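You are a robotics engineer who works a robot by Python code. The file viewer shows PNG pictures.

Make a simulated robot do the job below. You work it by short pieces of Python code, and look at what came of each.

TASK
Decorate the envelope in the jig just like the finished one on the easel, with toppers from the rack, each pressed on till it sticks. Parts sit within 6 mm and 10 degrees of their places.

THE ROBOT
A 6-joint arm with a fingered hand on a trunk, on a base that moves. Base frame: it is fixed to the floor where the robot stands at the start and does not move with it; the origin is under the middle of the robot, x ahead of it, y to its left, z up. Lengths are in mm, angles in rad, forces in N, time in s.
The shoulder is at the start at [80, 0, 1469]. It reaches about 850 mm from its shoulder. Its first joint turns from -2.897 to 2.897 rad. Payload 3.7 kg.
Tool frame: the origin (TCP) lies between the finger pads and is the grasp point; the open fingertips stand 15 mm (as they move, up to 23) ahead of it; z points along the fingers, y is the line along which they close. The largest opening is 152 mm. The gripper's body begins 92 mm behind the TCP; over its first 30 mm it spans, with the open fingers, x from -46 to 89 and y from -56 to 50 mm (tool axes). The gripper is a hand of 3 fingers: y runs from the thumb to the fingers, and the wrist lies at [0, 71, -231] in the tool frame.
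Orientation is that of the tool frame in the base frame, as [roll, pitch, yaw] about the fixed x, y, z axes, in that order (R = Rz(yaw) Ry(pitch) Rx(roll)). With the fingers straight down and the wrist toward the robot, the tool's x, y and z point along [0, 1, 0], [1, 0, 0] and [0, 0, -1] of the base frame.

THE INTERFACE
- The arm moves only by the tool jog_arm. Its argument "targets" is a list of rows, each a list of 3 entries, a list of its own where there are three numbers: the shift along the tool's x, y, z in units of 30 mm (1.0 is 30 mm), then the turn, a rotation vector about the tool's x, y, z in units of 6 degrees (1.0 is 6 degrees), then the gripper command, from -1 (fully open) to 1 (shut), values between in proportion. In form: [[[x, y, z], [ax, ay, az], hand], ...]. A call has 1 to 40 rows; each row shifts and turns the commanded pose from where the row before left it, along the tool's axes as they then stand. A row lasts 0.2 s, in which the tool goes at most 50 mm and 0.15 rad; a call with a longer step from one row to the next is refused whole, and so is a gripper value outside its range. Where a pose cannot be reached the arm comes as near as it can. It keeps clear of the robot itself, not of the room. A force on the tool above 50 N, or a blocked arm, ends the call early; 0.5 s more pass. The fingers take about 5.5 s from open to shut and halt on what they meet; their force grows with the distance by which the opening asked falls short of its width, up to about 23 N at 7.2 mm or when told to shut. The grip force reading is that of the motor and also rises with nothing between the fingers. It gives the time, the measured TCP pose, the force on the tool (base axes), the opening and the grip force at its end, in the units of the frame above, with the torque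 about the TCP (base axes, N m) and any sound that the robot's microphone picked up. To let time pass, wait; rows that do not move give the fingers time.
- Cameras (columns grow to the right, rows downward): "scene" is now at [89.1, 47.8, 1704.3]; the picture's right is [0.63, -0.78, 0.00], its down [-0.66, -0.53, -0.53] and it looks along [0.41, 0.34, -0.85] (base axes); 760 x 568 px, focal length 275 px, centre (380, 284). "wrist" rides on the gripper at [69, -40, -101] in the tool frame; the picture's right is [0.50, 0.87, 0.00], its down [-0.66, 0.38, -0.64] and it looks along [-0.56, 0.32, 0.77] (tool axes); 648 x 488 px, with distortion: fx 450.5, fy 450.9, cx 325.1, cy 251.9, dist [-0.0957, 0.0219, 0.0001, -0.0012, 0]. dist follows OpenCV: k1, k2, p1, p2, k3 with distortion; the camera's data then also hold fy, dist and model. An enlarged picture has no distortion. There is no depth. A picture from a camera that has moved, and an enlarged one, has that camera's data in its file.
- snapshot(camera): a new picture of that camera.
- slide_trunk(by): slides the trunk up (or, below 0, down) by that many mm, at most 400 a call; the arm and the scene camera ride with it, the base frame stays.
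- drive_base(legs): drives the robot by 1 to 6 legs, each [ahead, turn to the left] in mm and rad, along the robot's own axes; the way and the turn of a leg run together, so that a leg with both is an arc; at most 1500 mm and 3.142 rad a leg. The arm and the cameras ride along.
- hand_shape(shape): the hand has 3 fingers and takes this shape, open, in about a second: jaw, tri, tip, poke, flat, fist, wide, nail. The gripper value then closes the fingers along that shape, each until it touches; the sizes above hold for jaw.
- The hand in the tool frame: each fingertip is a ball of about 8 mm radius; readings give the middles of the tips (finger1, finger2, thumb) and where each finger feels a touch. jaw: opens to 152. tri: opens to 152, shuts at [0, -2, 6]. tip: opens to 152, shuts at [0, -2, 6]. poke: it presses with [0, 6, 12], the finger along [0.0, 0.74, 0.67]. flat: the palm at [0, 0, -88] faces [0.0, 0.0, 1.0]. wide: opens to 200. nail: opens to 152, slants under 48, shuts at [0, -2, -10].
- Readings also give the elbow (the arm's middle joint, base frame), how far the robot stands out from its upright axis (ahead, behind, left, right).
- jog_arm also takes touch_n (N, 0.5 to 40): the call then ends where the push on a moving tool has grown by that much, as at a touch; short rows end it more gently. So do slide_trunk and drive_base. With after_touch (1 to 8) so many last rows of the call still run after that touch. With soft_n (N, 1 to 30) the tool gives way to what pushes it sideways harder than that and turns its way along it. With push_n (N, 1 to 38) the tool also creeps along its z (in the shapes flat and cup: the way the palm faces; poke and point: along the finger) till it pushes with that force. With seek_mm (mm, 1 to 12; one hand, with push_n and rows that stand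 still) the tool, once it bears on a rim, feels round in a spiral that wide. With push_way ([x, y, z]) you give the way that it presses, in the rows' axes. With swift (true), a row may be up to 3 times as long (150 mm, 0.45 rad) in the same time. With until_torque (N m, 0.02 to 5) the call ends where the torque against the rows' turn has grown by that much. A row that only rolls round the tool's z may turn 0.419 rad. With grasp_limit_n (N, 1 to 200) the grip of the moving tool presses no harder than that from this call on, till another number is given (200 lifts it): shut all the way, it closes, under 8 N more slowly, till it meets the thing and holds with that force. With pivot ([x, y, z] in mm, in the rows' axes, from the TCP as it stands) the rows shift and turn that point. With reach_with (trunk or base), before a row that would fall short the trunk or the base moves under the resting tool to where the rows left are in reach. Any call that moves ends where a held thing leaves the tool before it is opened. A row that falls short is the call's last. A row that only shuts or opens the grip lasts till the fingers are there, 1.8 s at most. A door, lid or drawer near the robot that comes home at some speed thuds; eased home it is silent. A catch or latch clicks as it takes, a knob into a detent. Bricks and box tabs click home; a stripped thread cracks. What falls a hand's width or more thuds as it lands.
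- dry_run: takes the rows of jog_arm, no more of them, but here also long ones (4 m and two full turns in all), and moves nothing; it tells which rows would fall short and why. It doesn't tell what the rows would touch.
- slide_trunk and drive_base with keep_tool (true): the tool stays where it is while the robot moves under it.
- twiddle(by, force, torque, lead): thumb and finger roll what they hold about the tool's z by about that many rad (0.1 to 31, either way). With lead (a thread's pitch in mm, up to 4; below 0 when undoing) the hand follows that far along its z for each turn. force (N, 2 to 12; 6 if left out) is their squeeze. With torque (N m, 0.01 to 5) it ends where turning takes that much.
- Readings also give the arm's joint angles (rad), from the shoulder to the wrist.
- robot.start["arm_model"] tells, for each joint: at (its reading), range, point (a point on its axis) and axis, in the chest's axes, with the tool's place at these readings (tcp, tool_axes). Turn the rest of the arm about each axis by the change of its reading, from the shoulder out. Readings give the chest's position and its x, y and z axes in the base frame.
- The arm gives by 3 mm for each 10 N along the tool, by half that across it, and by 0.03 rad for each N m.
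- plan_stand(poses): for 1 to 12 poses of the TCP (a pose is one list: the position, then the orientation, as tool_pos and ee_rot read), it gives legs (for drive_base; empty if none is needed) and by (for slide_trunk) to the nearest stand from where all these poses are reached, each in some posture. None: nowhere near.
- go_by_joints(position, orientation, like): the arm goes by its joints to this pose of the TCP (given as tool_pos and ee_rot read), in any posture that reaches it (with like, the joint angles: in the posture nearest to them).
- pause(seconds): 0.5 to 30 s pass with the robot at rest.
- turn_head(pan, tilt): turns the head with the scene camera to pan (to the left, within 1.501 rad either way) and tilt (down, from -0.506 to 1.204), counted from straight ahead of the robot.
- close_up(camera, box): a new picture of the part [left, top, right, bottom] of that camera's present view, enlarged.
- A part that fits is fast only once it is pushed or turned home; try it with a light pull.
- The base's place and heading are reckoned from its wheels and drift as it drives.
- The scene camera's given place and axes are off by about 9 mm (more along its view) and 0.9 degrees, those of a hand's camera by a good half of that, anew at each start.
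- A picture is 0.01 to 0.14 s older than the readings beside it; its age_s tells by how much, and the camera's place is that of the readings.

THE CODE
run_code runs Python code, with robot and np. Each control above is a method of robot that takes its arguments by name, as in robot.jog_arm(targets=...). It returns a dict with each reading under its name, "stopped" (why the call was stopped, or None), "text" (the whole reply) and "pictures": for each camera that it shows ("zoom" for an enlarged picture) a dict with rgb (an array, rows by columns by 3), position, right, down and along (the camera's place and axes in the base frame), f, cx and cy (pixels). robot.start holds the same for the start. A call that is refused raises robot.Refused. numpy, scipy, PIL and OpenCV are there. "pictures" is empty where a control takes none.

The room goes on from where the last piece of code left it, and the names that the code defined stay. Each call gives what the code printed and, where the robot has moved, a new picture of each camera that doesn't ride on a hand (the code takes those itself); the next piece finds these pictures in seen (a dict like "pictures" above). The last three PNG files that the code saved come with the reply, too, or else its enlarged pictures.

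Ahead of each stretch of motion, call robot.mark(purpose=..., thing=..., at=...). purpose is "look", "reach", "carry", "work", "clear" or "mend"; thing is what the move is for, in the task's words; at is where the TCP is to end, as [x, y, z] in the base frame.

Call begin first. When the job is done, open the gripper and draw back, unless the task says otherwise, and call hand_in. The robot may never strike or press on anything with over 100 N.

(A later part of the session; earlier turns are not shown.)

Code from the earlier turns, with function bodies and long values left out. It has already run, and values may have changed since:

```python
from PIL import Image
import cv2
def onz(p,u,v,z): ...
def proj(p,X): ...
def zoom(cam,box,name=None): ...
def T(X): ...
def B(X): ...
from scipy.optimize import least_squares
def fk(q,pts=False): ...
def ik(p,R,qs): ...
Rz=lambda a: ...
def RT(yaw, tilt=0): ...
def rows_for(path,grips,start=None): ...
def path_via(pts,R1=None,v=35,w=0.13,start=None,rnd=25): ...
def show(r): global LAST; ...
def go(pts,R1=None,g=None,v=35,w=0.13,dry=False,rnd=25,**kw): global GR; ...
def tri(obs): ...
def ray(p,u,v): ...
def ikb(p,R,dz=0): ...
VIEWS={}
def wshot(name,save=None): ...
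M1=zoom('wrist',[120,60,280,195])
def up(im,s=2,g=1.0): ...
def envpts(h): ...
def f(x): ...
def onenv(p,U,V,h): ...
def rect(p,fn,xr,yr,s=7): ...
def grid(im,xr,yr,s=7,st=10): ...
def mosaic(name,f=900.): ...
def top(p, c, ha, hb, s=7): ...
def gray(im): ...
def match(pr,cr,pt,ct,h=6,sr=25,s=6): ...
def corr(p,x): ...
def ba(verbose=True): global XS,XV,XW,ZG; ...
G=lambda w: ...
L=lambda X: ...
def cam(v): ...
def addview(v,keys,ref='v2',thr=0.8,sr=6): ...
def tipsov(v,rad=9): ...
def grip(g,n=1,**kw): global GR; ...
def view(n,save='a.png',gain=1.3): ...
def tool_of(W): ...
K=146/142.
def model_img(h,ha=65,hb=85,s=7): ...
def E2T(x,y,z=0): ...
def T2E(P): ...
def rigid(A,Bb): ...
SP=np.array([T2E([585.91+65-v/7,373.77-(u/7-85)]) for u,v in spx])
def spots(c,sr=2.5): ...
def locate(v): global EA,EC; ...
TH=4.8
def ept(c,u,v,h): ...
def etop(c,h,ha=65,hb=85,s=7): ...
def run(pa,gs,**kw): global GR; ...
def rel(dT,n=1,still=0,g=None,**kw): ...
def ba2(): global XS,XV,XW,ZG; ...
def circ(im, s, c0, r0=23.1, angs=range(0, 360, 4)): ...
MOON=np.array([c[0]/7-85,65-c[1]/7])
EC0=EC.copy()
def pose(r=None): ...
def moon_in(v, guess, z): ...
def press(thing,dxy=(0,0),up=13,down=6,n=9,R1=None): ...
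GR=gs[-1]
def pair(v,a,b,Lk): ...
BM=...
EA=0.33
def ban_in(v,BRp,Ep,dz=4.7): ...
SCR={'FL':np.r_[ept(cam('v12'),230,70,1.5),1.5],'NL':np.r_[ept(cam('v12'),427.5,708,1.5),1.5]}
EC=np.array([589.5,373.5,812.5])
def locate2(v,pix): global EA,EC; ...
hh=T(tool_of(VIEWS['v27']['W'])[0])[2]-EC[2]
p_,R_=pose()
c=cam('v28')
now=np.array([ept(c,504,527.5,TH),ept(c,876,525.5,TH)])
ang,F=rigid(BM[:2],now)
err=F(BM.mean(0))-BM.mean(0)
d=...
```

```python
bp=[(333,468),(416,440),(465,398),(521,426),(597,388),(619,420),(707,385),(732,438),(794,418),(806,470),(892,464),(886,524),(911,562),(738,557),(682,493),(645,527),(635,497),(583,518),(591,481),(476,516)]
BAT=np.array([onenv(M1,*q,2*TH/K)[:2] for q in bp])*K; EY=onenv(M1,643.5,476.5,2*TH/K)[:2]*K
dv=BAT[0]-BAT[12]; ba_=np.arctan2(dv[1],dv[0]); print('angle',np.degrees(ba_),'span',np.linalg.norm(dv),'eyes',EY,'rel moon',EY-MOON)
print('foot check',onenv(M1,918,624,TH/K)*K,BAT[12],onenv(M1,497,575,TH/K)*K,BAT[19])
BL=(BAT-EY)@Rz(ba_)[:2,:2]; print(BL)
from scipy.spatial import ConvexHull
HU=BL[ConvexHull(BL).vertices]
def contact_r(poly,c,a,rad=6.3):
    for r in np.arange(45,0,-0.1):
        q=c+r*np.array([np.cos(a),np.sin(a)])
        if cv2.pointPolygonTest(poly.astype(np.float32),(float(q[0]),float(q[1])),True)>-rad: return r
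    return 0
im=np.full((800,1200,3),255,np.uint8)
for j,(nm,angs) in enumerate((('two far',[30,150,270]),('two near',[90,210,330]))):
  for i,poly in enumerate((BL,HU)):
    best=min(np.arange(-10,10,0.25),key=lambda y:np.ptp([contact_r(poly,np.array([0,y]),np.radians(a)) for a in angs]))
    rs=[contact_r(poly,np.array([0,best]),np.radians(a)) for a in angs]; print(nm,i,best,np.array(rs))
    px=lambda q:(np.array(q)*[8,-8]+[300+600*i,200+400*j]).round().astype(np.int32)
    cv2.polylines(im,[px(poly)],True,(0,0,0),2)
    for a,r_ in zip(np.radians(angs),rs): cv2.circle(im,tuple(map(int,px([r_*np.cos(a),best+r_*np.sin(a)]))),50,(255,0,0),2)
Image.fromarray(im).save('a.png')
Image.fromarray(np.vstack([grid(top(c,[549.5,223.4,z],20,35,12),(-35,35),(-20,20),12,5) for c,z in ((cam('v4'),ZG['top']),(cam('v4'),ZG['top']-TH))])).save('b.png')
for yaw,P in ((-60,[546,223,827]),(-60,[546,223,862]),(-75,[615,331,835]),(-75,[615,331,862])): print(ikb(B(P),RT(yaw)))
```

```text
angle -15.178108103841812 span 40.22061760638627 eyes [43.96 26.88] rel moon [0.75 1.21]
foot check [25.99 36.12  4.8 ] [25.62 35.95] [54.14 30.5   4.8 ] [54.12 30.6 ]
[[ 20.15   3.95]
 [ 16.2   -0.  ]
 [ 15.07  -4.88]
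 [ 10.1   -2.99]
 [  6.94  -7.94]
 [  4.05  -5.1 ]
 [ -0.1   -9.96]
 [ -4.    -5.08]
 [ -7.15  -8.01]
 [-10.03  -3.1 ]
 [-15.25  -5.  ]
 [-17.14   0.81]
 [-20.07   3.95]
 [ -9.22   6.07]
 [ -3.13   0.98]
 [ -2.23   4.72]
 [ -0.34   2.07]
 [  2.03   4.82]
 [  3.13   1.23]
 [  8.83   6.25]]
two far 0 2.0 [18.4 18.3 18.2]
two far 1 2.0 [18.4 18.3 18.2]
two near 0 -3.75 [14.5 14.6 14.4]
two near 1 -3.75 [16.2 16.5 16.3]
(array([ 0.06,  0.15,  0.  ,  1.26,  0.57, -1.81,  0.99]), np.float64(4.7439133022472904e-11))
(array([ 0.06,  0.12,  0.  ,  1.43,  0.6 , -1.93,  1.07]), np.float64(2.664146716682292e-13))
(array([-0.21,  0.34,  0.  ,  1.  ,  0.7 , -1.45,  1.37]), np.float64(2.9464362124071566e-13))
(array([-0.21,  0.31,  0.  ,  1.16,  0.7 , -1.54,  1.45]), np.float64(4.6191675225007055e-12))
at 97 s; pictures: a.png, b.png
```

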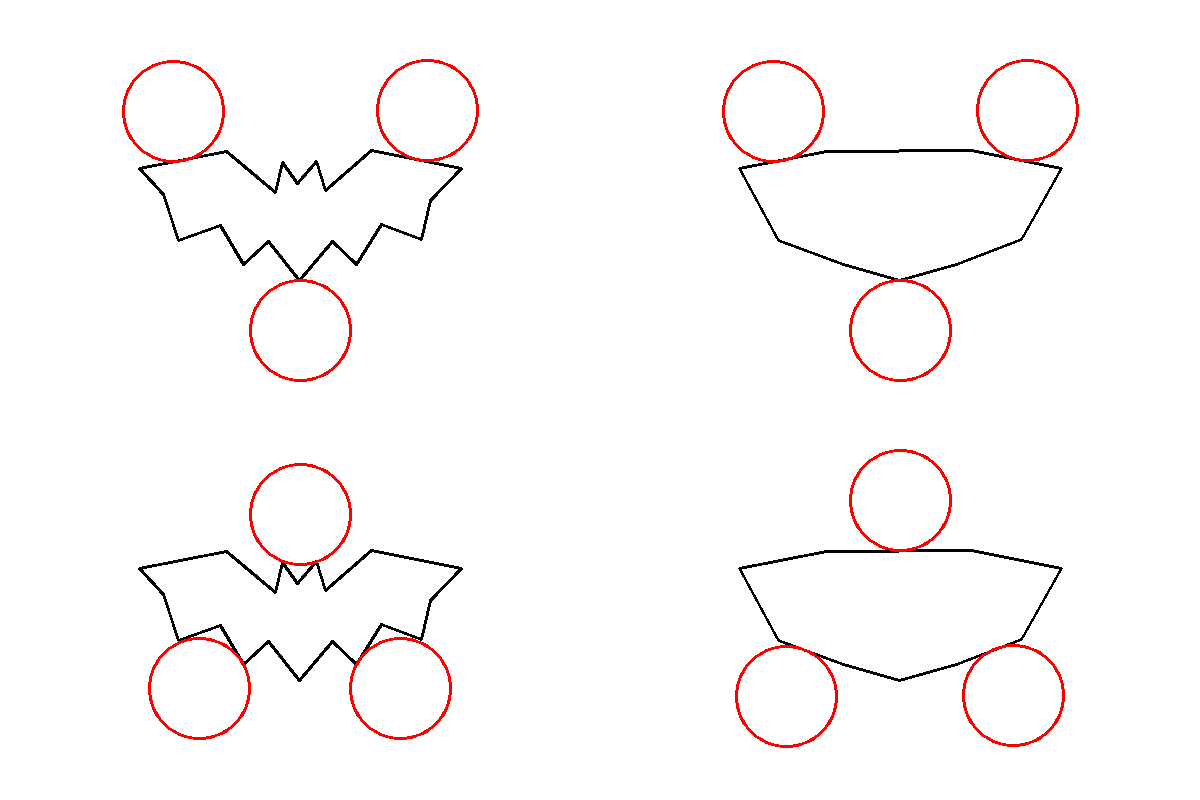

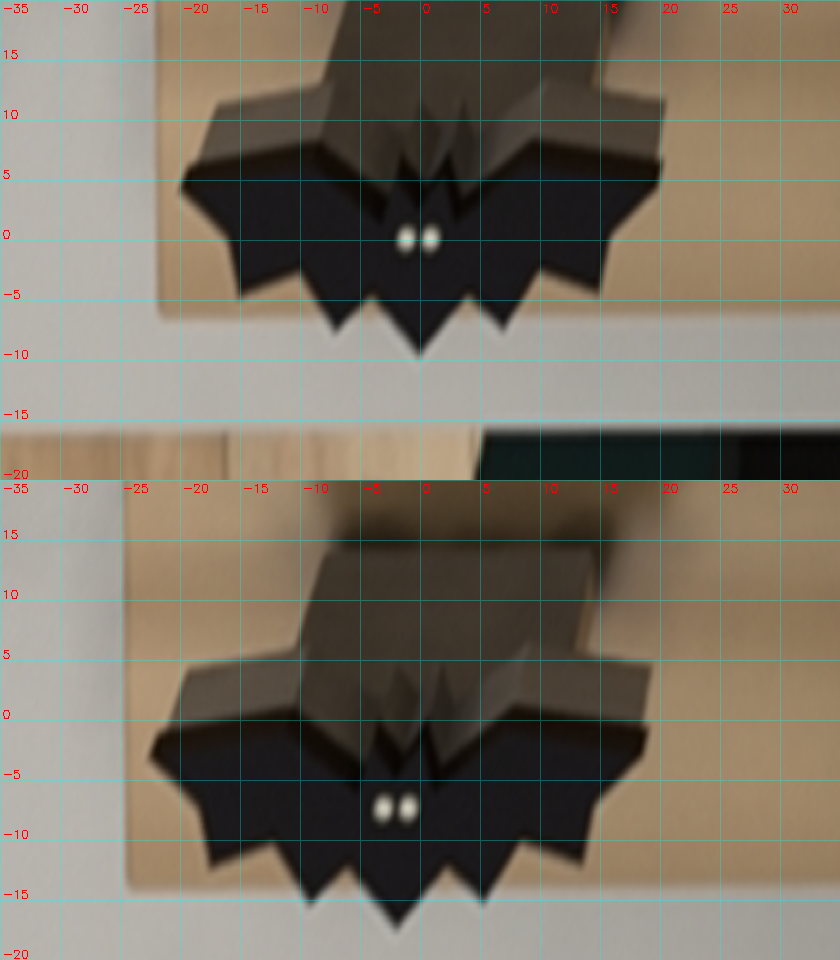

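```python
p_,R_=pose(); st=(p_-[0,0,7.0]+B([1,0.7,0]),R_); pt=T(p_)
robot.mark(purpose='reach',thing='bat topper',at=L([551.2,223.4,827]))
pa=path_via([B([pt[0],pt[1],864]),B([551.2,223.4,864]),B([551.2,223.4,845])],RT(-119.7),v=20,rnd=22,start=st)
gs=[GR]*3+[G(42)]*(len(pa)-3); GR=gs[-1]
r=show(robot.jog_arm(targets=rows_for(pa,gs,start=st)))
view('v30','a.png'); print(T(pose()[0]))
VIEWS['v30']['z']=zoom('wrist',[260,165,380,255]); up(VIEWS['v30']['z']['rgb'],2,1.5).save('b.png')
```

```text
t 100.0 stopped None T [549.93 220.58 845.4 ] rot [3.133, -0.005, -0.249] F [0.2, -0.2, 0.3] w 42.7 ff 0.1 tips [[25.2, 13.6, 5.8], [-24.8, 15.7, 6.7], [-0.1, -28.5, 6.0]]
   {"joints allow a turn about the tool's z of": [0.873, -1.396]}
[549.18 220.69 845.98]
at 100 s; pictures: scene, a.png, b.png
```

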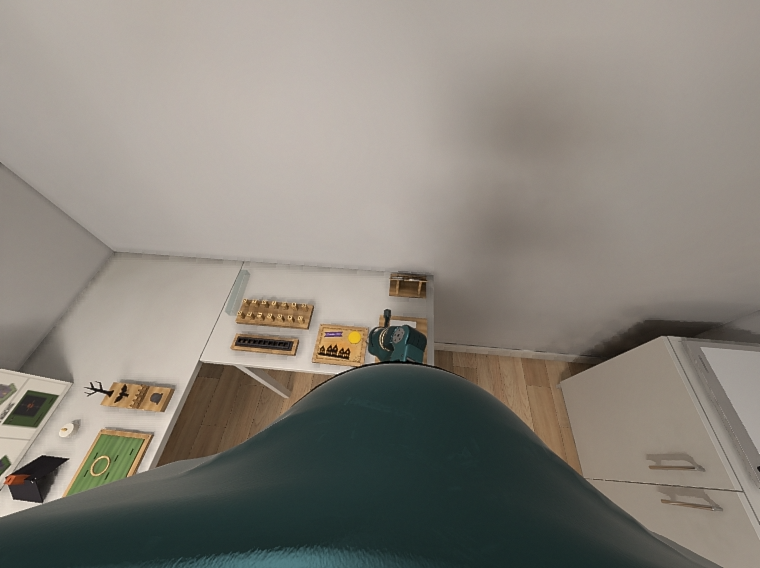

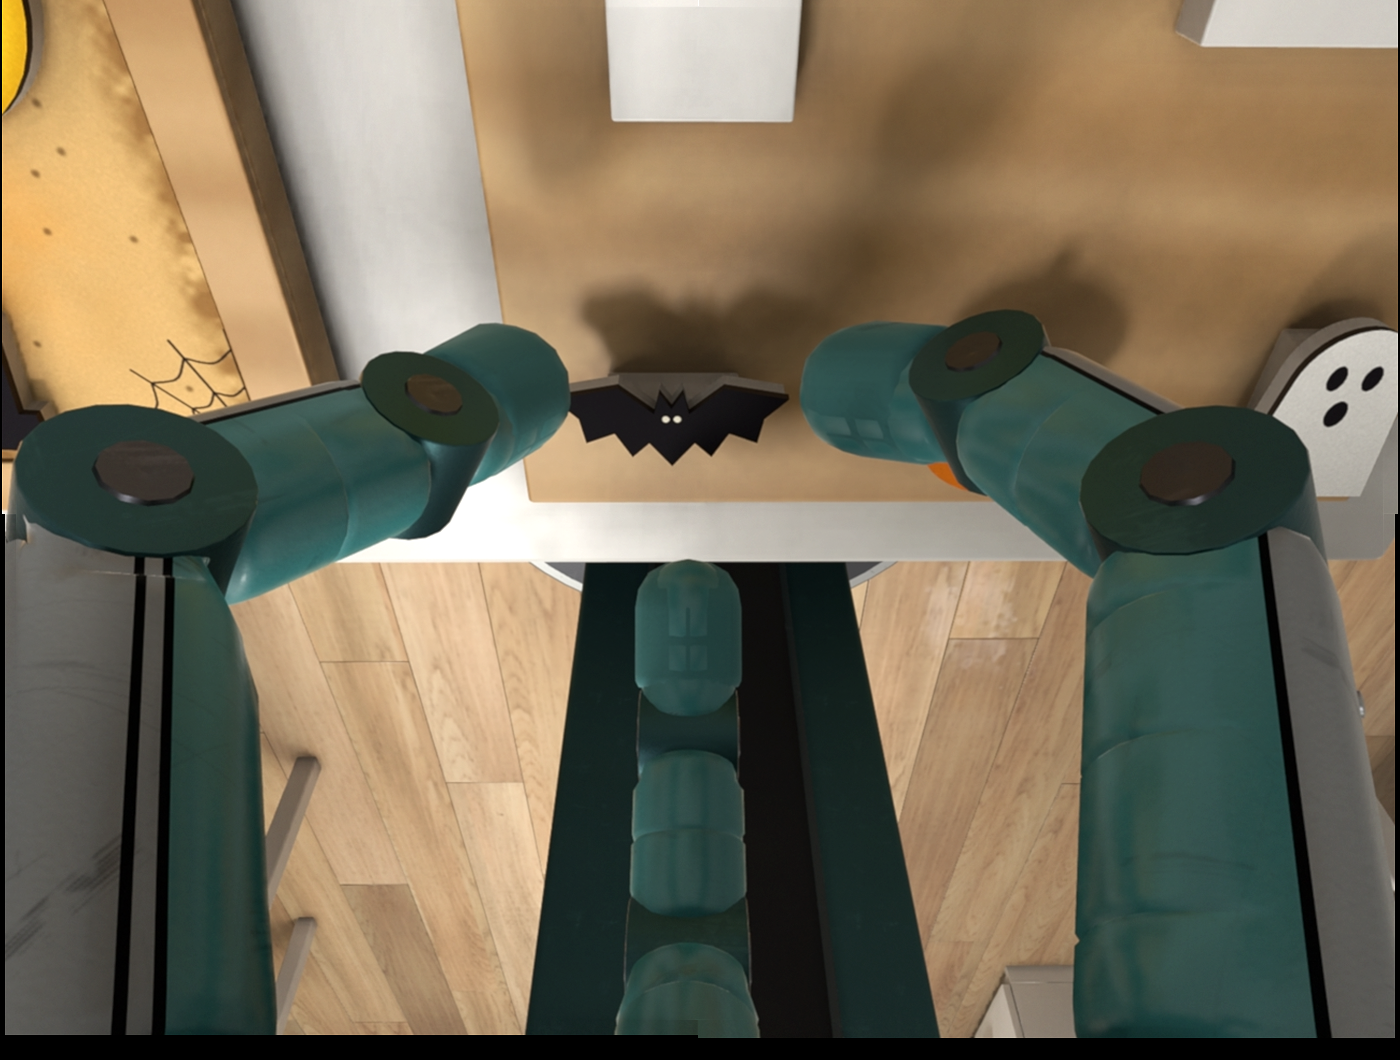

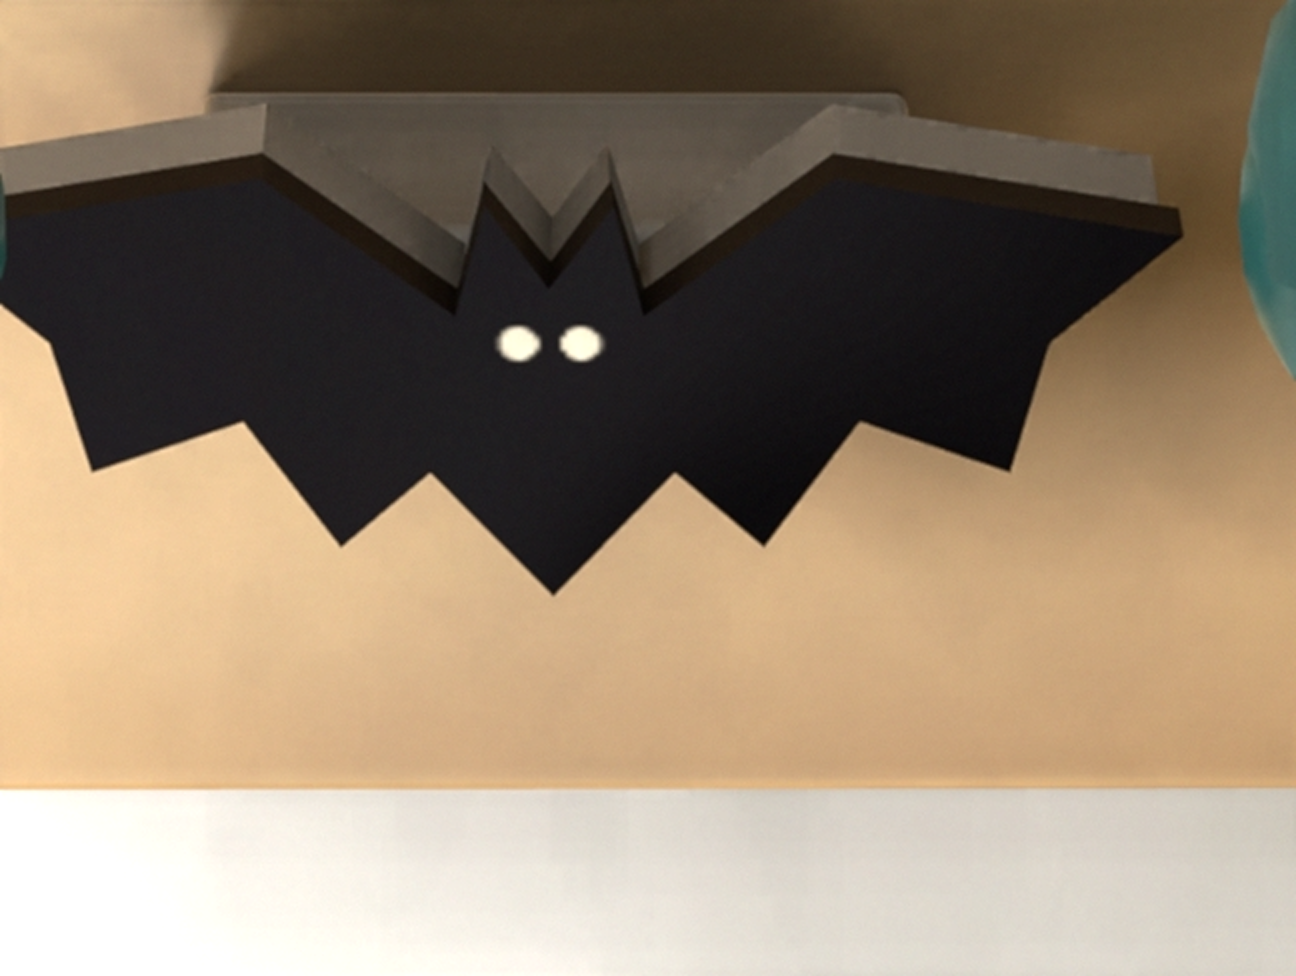

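```python
def bat_fit(c,pairs,z0):
    def P(x,q):
        X,Y=Rz(x[3])[:2,:2]@np.array(q,float); return np.array([x[0]+Y,x[1]-X,x[2]])
    g=T(onz(c,*pairs[0][1],z0))
    s=least_squares(lambda x:np.concatenate([proj(c,B(P(x,q)))-uv for q,uv in pairs]),[*g,0]); print('res',np.abs(s.fun).max().round(1)); return s.x
h2=lambda U,V:((U+.5)/2,(V+.5)/2)
x=bat_fit(corr(VIEWS['v30']['z'],XW),[((0,0),h2(549,343)),((-15,-5),h2(92,471)),((15,-5),h2(1011,471)),((0,-10),h2(553,596)),((20,4),h2(1183,236)),((-16,0),h2(50,343))],823)
tp_=T(tool_of(VIEWS['v30']['W'])[0]); d=x[:3]+[1.6,0.2,3.8]-tp_; print(x,d)
assert abs(x[2]-823)<2.5
p_,R_=pose()
r=go([p_+B(d)],RT(-119.7),v=8)
view('v31','a.png'); print(T(pose()[0]))
```

```text
res 0.4
[549.12 223.55 823.44   0.  ] [  2.29   2.96 -19.31]
t 101.2 stopped None T [552.66 224.2  827.2 ] rot [3.141, 0.004, -0.259] F [0.3, -0.8, 0.3] w 42.7 ff 0.0 tips [[25.2, 13.6, 5.8], [-24.8, 15.7, 6.7], [-0.1, -28.5, 6.0]]
   {"joints allow a turn about the tool's z of": [0.873, -1.745]}
[552.68 224.3  827.6 ]
at 101 s; pictures: scene, a.png
```

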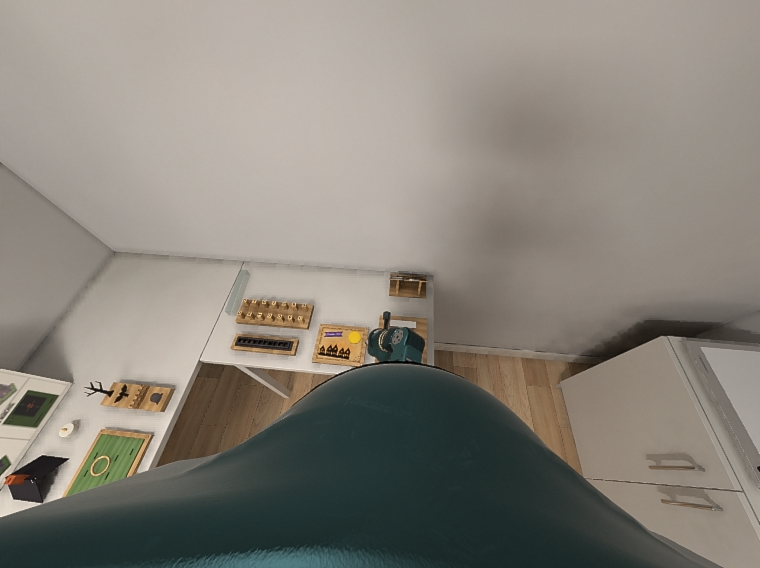

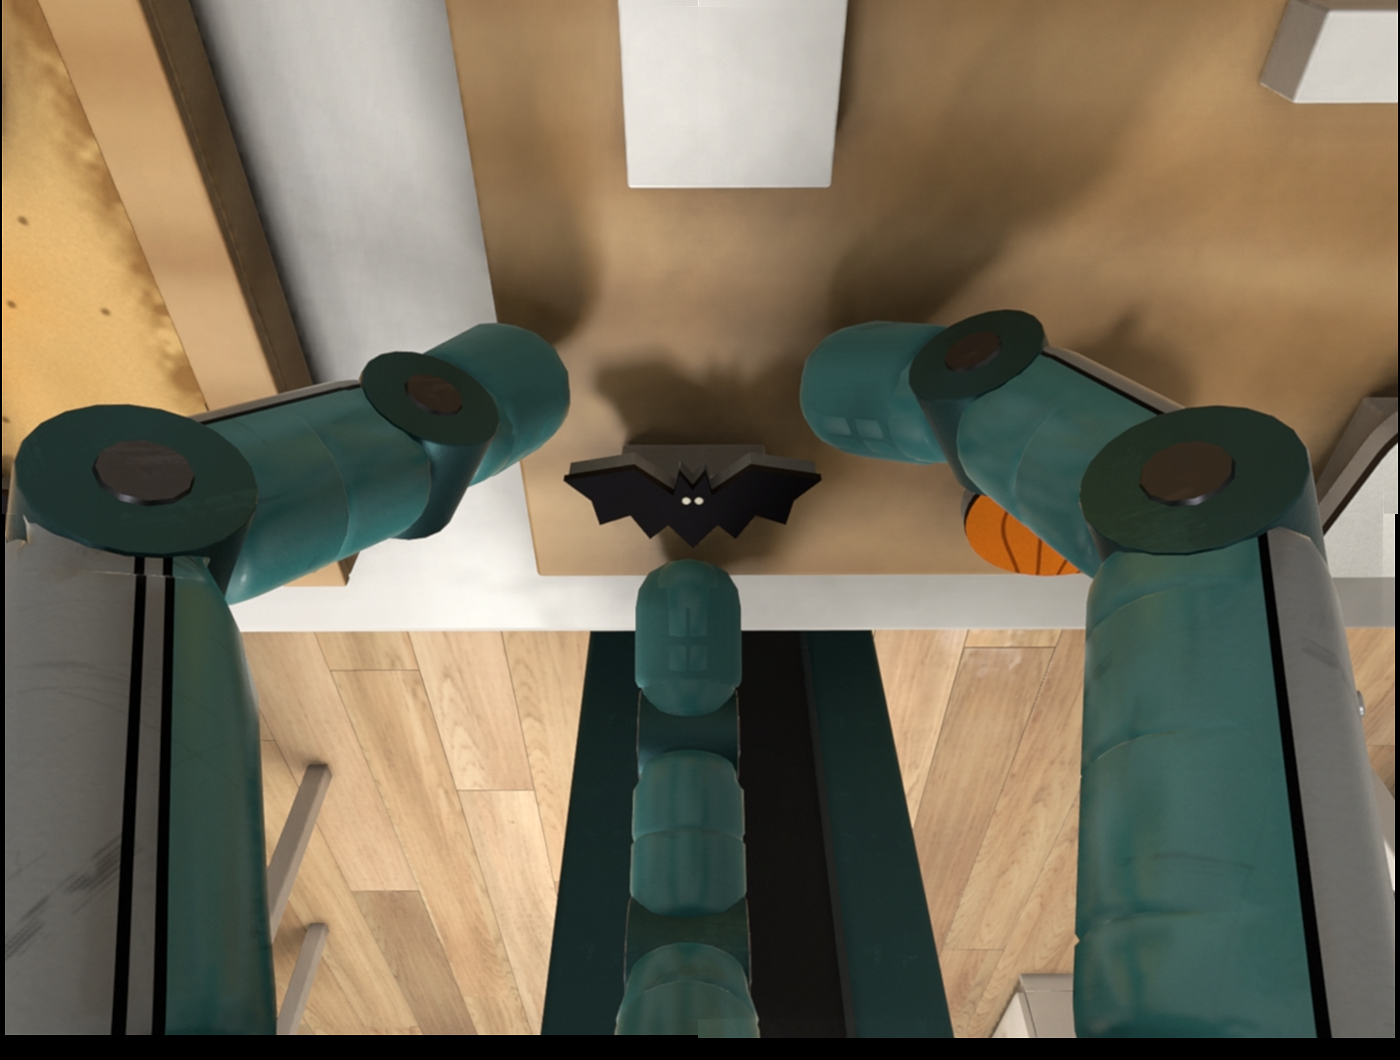

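```python
x=bat_fit(cam('v31'),[((0,0),(693,501.5)),((-15,-5),(600,525)),((15,-5),(786,524.5)),((0,-10),(693,548)),((20,4),(822,479)),((-20,4),(564,480))],823)
tp_=T(tool_of(VIEWS['v31']['W'])[0]); d=x[:3]+[1.8,0,3.8]-tp_; d[1]=-0.7; print(x,d)
d=np.clip(d,-1.5,1.5)
r=rel(d,2,6,g=G(12.2),grasp_limit_n=5)
view('v32','a.png'); print(T(pose()[0]))
```

```text
res 1.1
[550.8  223.61 824.14   0.  ] [-0.11 -0.7  -0.06]
t 103.4 stopped None T [552.75 222.21 825.7 ] rot [3.141, 0.002, -0.259] F [-1.0, 0.2, 0.5] w 26.0 ff 3.4 tips [[14.4, 8.5, 5.3], [-16.5, 9.2, 5.3], [0.6, -17.3, 5.2]]
   {'mean force': [-0.18, 0.24, 0.05], 'touch': [[8.4, 11.3, 4.9], [-11.7, 7.6, 5.4], [-6.3, -14.2, 5.4]], "joints allow a turn about the tool's z of": [0.873, -1.745]}
[552.66 222.29 826.63]
at 103 s; pictures: scene, a.png
```

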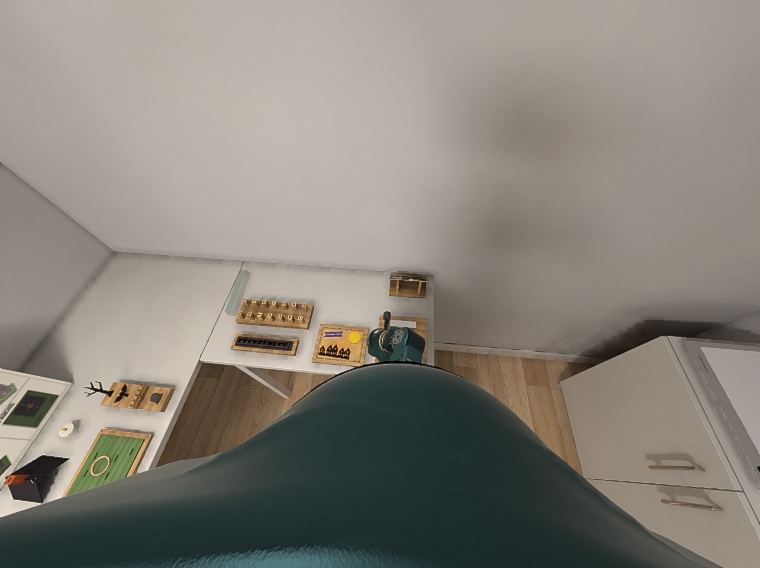

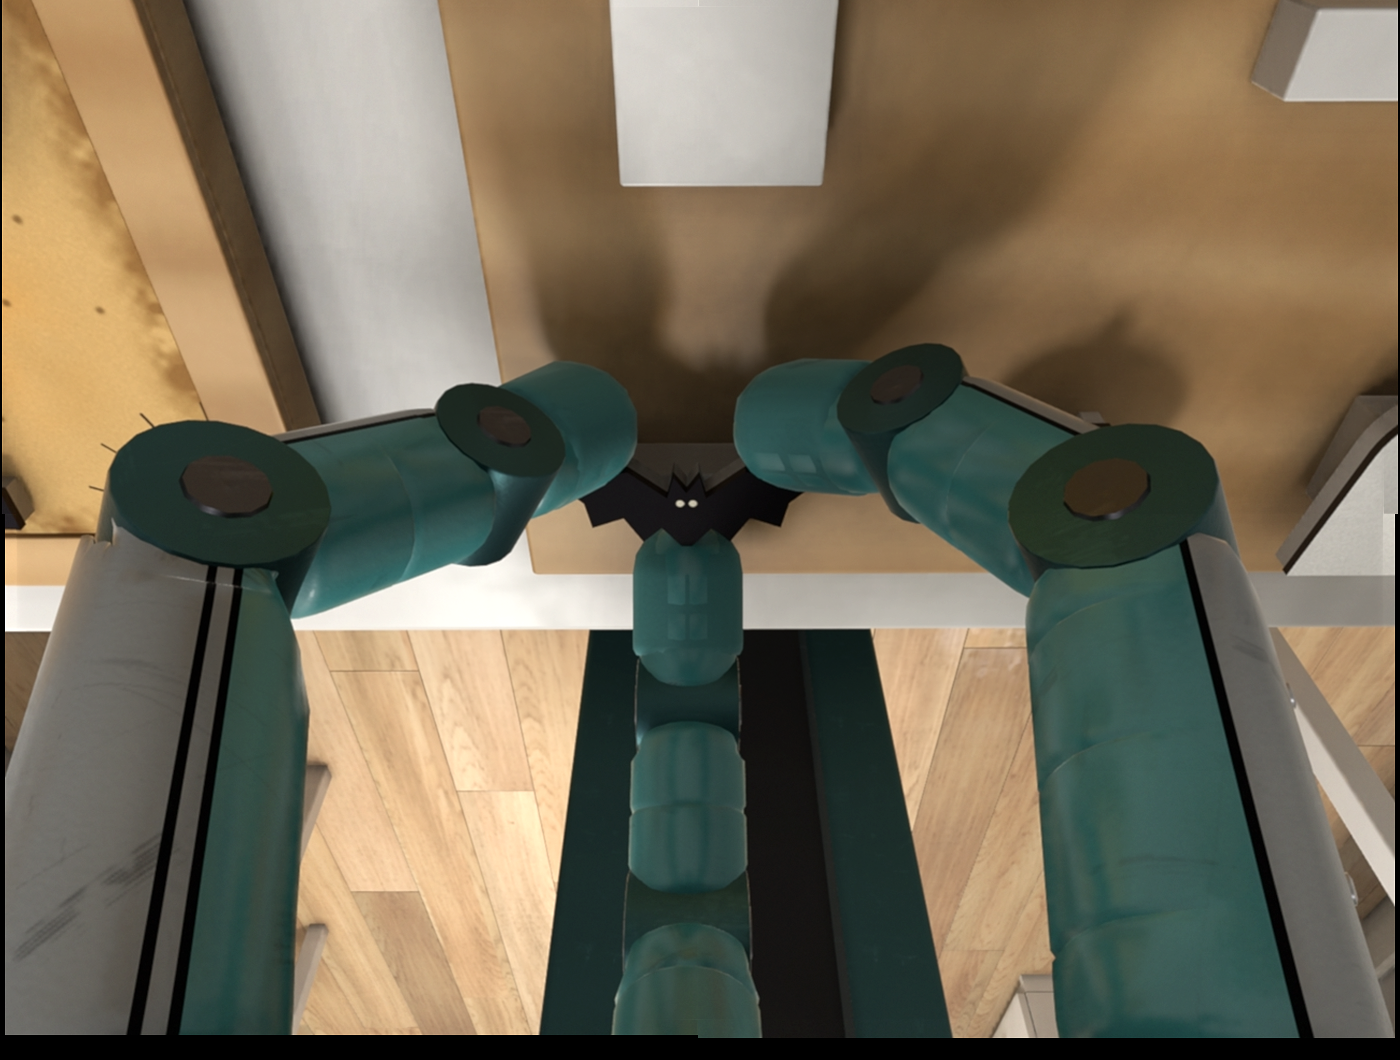

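```python
EC=EC0-[0.2,0,0]; EA=0.33
def bat_in(v,eyes,l,r_,dz=3.8):
    c=cam(v); tp_=T(tool_of(VIEWS[v]['W'])[0]); now=[T(onz(c,*q,tp_[2]-dz)) for q in (eyes,l,r_)]
    ang,F=rigid(now,[E2T(*(EY+Rz(ba_)[:2,:2]@np.array(q))) for q in ((0,0),(-15,-5),(15,-5))]); return ang,F(tp_)-tp_[:2]
ang,d=bat_in('v32',(686.5,504),(593,527.5),(781,527)); p_,R_=pose(); pt=T(p_); tgt=pt[:2]+d; print(np.degrees(ang),tgt)
robot.mark(purpose='carry',thing='bat topper',at=L([*tgt,833]))
r=go([B([pt[0],pt[1],858]),B([*tgt,858]),B([*tgt,842])],Rz(ang)@R_,v=13,rnd=13)
view('v33','a.png')
```

```text
-15.152683948632314 [618.87 329.13]
t 106.9 stopped None T [618.55 329.85 842.9 ] rot [-3.139, 0.003, -0.522] F [-0.3, 0.3, -0.1] w 26.3 ff 3.8 tips [[16.2, 9.0, 5.3], [-16.5, 9.2, 5.3], [0.6, -17.3, 5.2]]
   {'touch': [[9.5, 12.4, 4.8], [-11.3, 6.2, 5.4], [-6.9, -13.3, 5.0]], "joints allow a turn about the tool's z of": [0.349, -2.094]}
at 107 s; pictures: scene, a.png
```

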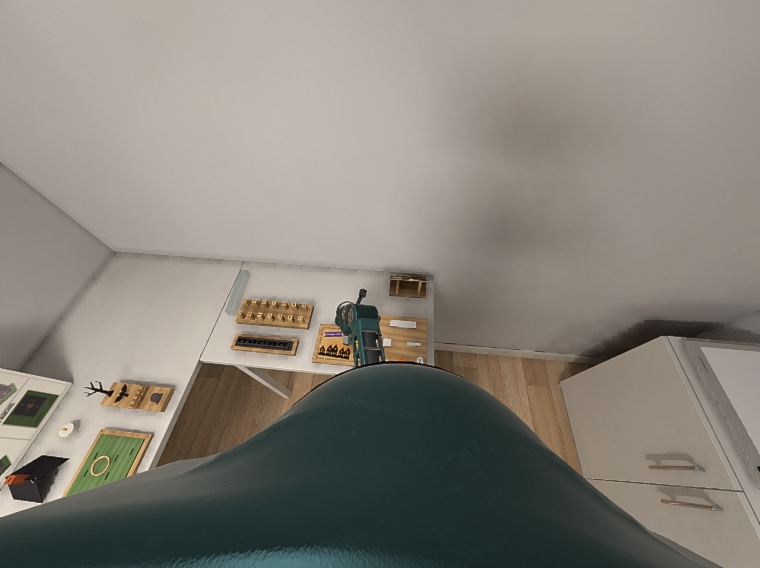

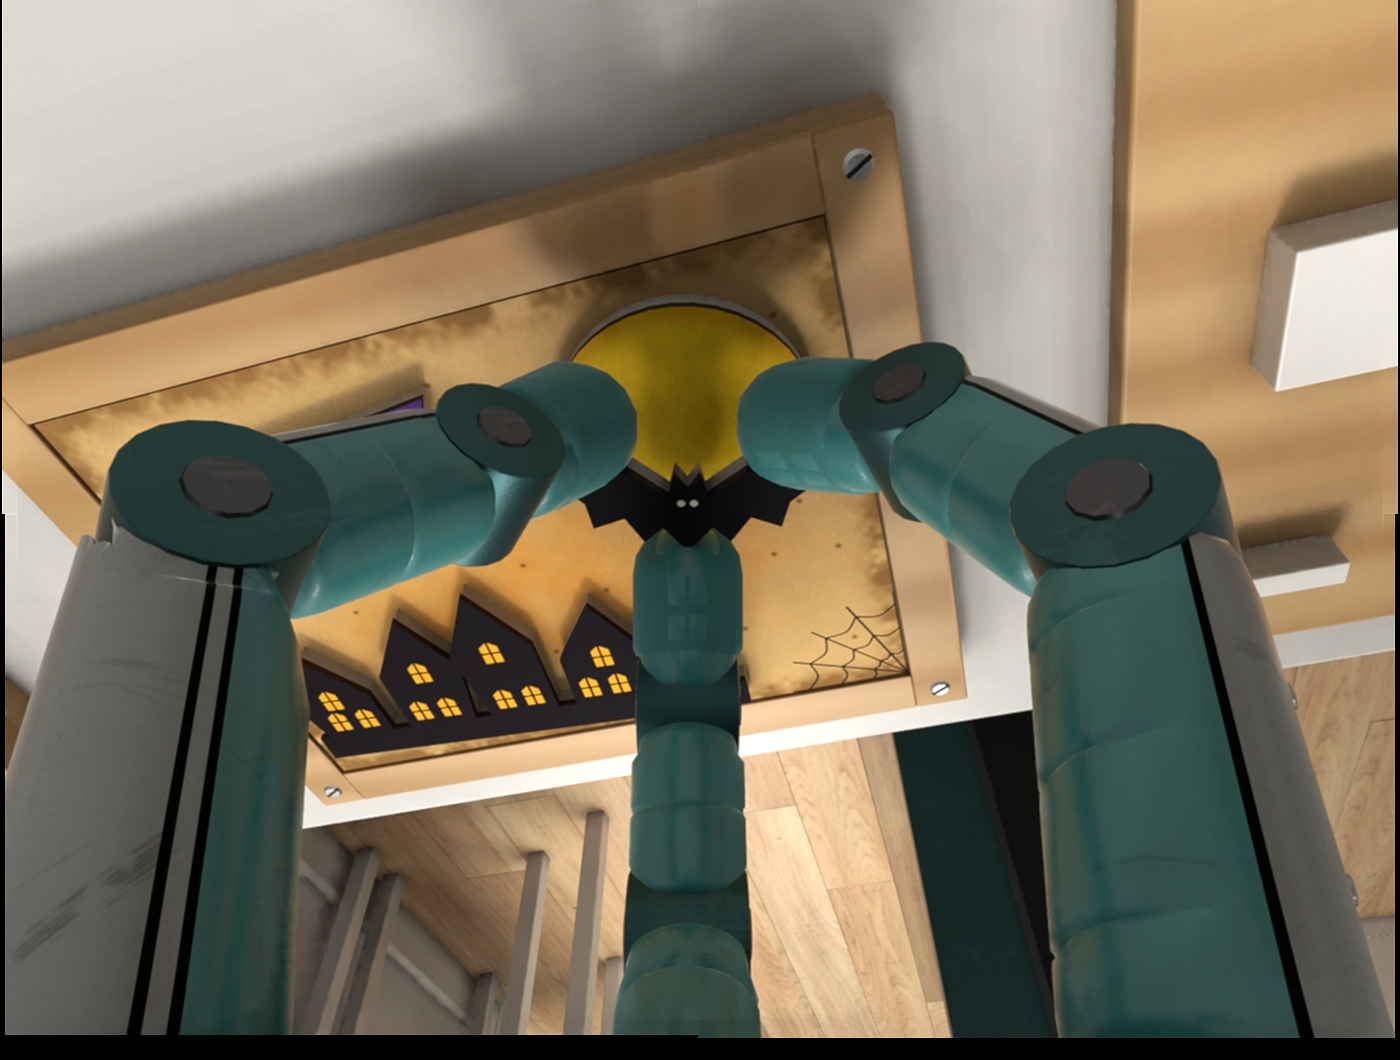

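```python
locate2('v33',[(523,566),(355.5,612.5),(774,554.5),(838.5,546),(799.5,502),(772.5,315.5),(859,164.5),(333.5,792)])
ang,d=bat_in('v33',(687.5,504),(594,528),(782,526)); hh=T(tool_of(VIEWS['v33']['W'])[0])[2]-EC[2]; print(np.degrees(ang),d,hh)
assert np.linalg.norm(d)<4 and 26<hh<34
p_,R_=pose()
r=go([p_+B([d[0]-0.3,d[1],TH+15.9-hh])],Rz(ang)@R_,v=5)
r=grip(G(24),1)
view('v34','a.png')
```

```text
EC [588.45 373.28 813.56] EA 0.27 res [ 0.8 -0.1  1.  -0.   0.1  0.5 -0.2  0.7  0.  -0.3  0.7  0.4 -2.5 -0.9
 -2.5 -0.2]
-0.6851942047237625 [-0.02 -0.68] 30.75498068999991
t 108.2 stopped None T [617.4  329.43 831.9 ] rot [3.138, 0.007, -0.532] F [-0.5, -0.1, -0.3] w 24.7 ff 3.2 tips [[14.6, 9.4, 4.6], [-16.6, 9.9, 5.9], [0.6, -17.3, 5.2]]
   {'touch': [[8.7, 10.7, 4.2], [-10.5, 7.2, 5.0], [-4.7, -12.6, 4.2]], "joints allow a turn about the tool's z of": [0.349, -1.92]}
t 108.7 stopped None T [617.5 329.4 832. ] rot [3.138, 0.007, -0.532] F [0.0, 0.1, -0.5] w 25.1 ff 0.1 tips [[15.4, 9.1, 5.5], [-17.8, 9.8, 5.9], [0.2, -16.6, 4.9]]
   {'mean force': [-0.2, -0.19, -0.12], 'touch': [[8.1, 11.6, 4.7], [-12.0, 7.0, 4.8], [-6.2, -13.0, 4.9]], "joints allow a turn about the tool's z of": [0.349, -1.92]}
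at 109 s; pictures: scene, a.png
```

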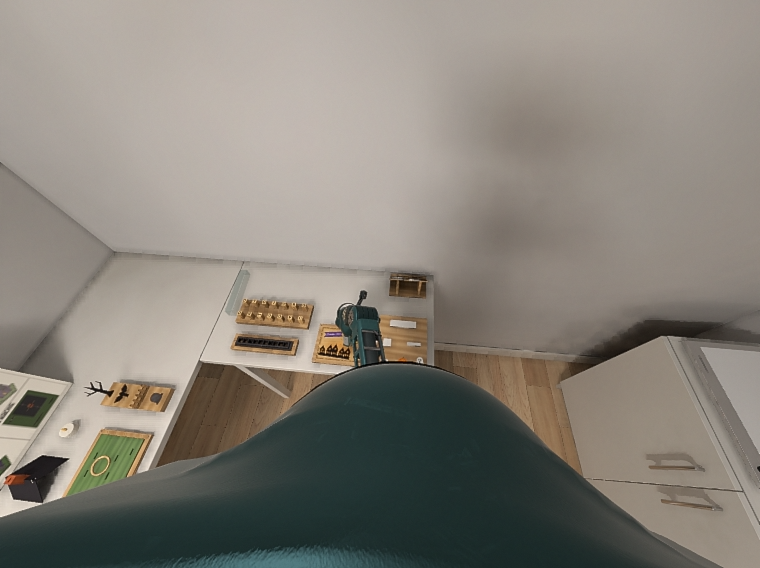

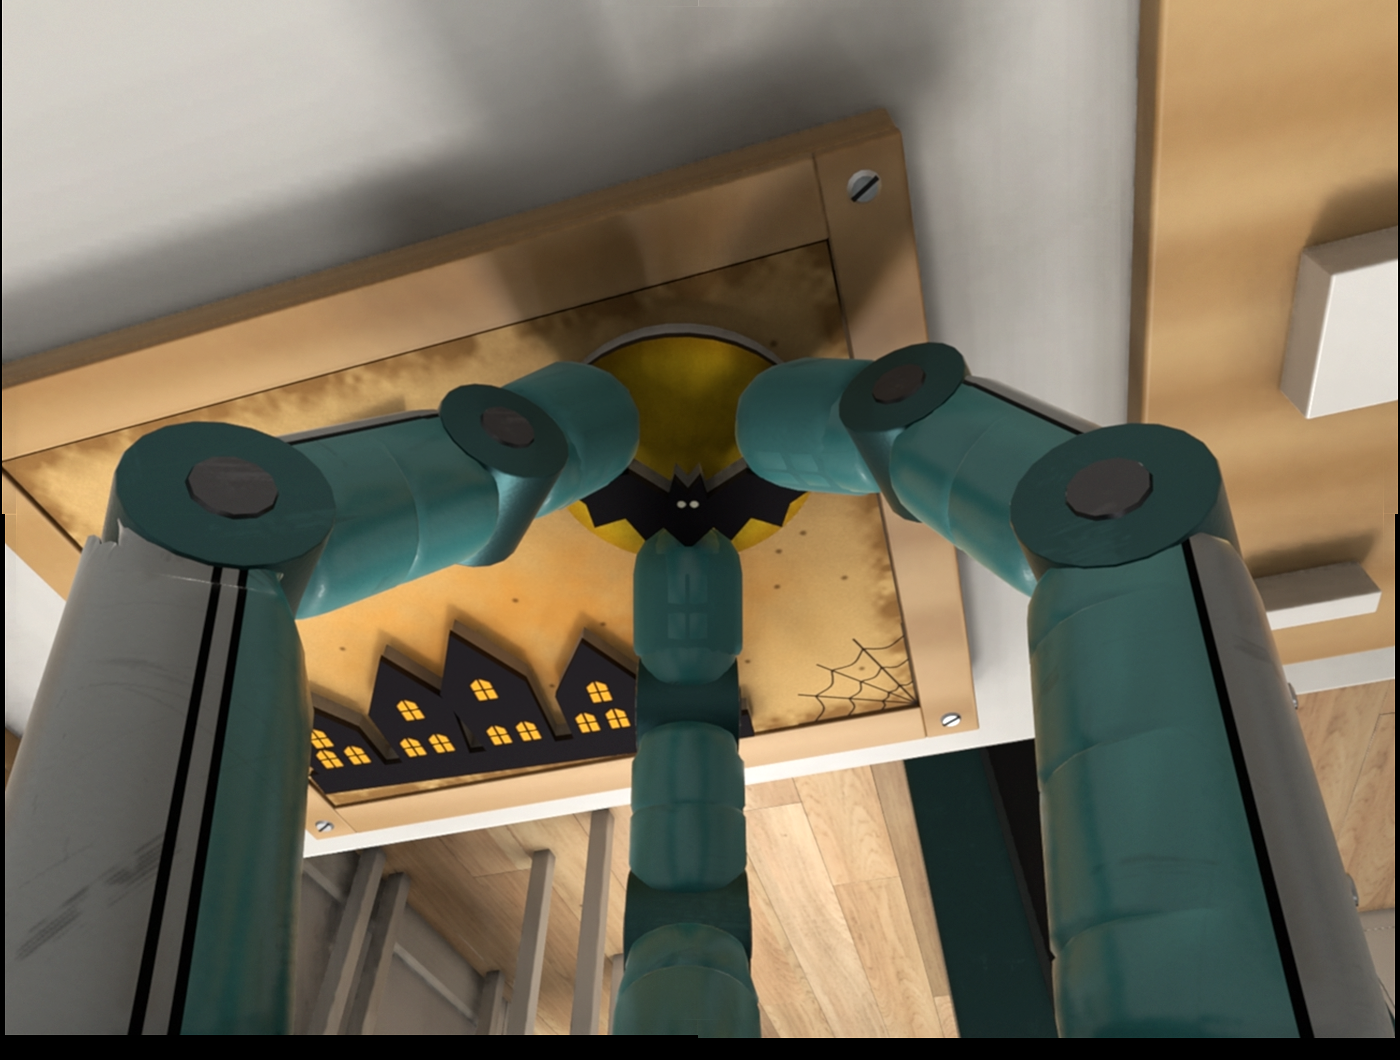

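```python
r=grip(G(34),1)
view('v35','a.png')
```

```text
t 109.6 stopped None T [617.4  329.43 832.  ] rot [3.138, 0.007, -0.532] F [0.6, 0.1, 0.2] w 34.9 ff 0.1 tips [[20.8, 12.5, 6.2], [-21.6, 12.4, 5.8], [-0.2, -25.2, 6.2]]
   {'mean force': [0.13, -0.08, -0.07], "joints allow a turn about the tool's z of": [0.349, -1.92]}
at 110 s; pictures: scene, a.png
```

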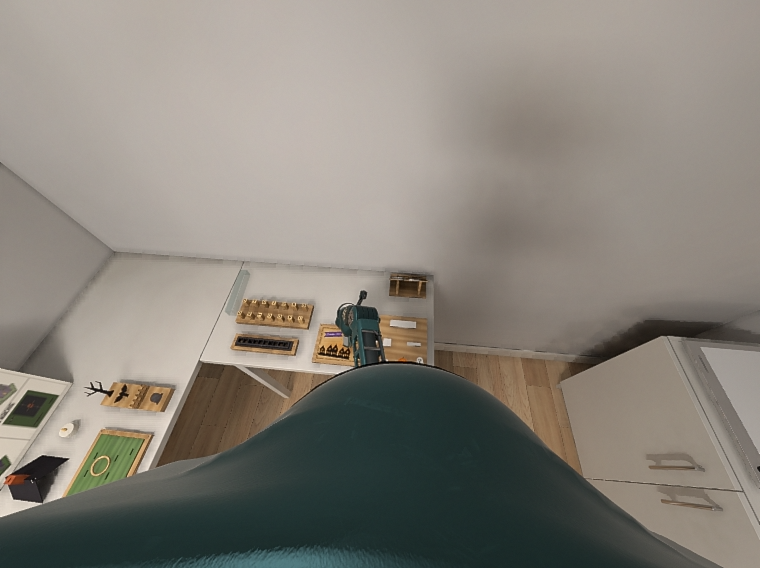

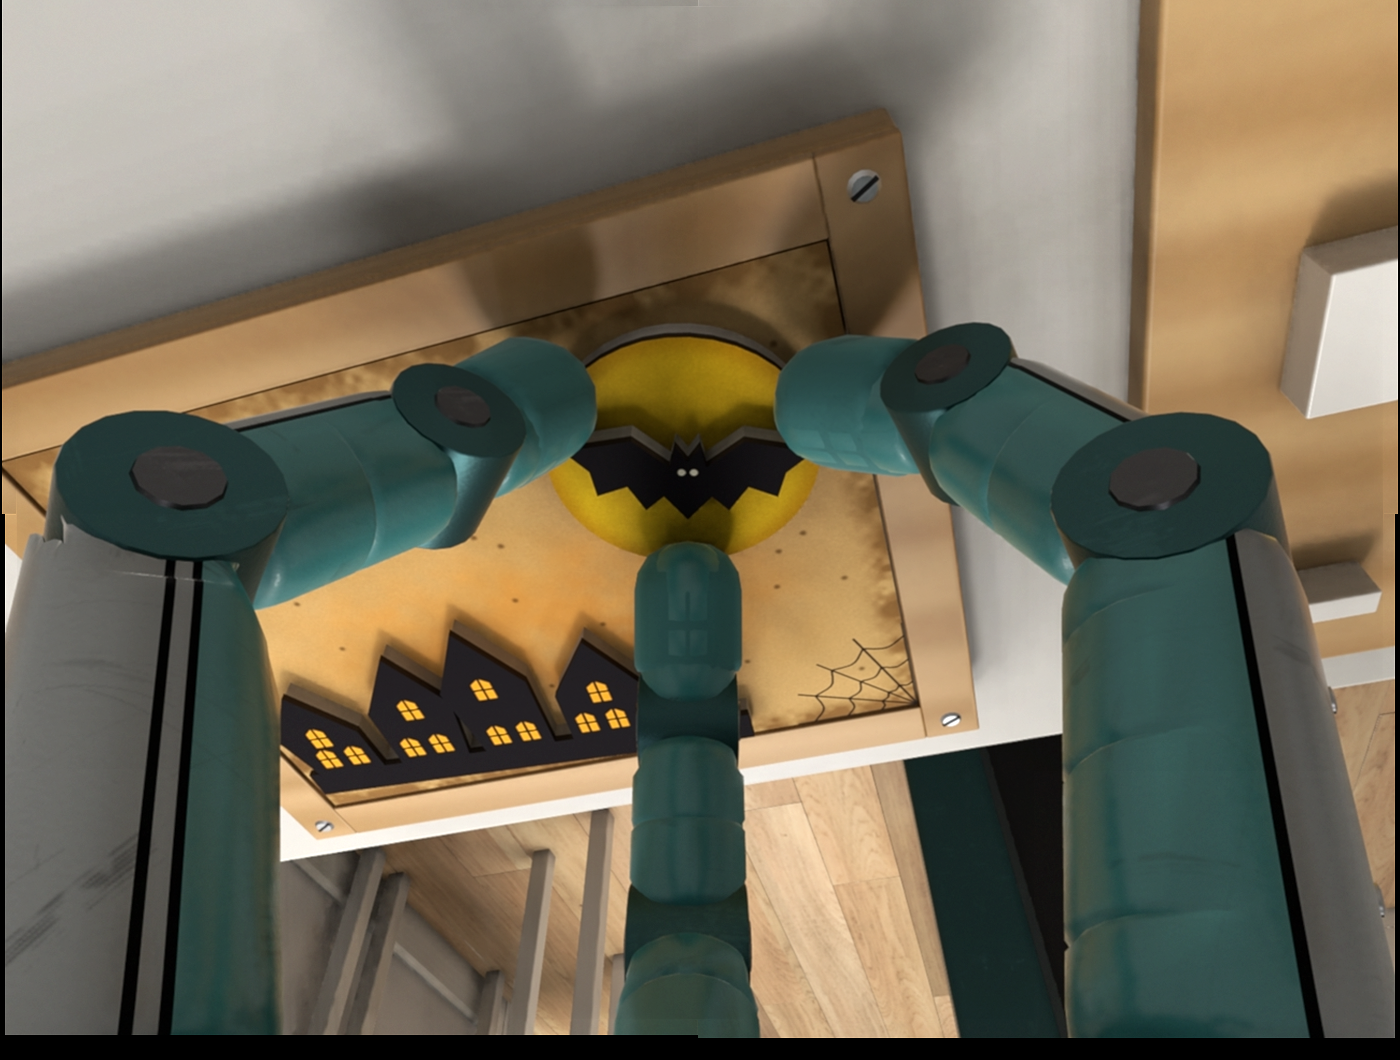

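```python
locate2('v35',[(516,600.5),(343,649),(777.5,587),(844.5,578),(803,533.5),(779.5,551.5),(501,546),(474.5,538.5),(297.5,604),(774,344)])
c=cam('v35'); now=np.array([ept(c,*q,2*TH) for q in ((688,472.5),(597,496),(778.5,497),(688,520))])
want=[EY+Rz(ba_)[:2,:2]@np.array(q) for q in ((0,0),(-15,-5),(15,-5),(0,-10))]; ang,F=rigid(want,now); err=F(EY)-EY; print(now,np.degrees(ang),err)
if np.linalg.norm(err)<3.5 and abs(np.degrees(ang))<5:
    d=E2T(*(F(EY)+[-0.1,-0.4]))-T(tool_of(VIEWS['v35']['W'])[0]); print(d)
    r=press('bat topper',dxy=d[:2],up=13.5,down=6,n=8)
    view('v36','a.png')
```

```text
EC [590.2  371.42 812.76] EA 0.48 res [-0.2  0.2  0.1 -0.2 -0.   0.5  0.2  0.4  0.5 -0.1 -0.6  0.3  0.2  0.2
 -0.2 -0.6  0.4 -0.1 -0.3 -0.5]
[[43.91 27.33]
 [27.96 26.81]
 [56.96 18.29]
 [41.05 17.64]] -1.202420683405128 [-0.08  0.44]
[ -1.75   0.52 -20.05]
t 112.2 stopped None T [615.55 330.65 839.3 ] rot [3.138, 0.007, -0.534] F [-0.2, -0.6, 0.7] w 0.0 ff 2.9 tips [[7.5, 3.5, 7.2], [-6.9, 3.7, 7.1], [0.1, -8.0, 7.3]]
   {"joints allow a turn about the tool's z of": [0.349, -2.094]}
t 114.8 stopped None T [617.61 329.06 836.8 ] rot [-3.139, 0.007, -0.534] F [-3.1, 0.4, 15.9] w 0.0 ff 5.3 tips [[5.9, 3.7, 6.5], [-7.9, 3.8, 6.0], [0.0, -6.9, 5.7]]
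   {'mean force': [-1.91, -0.64, 13.56], 'touch': [None, [-3.7, 3.5, 12.4], None], "joints allow a turn about the tool's z of": [0.349, -1.92]}
at 115 s; pictures: scene, a.png
```

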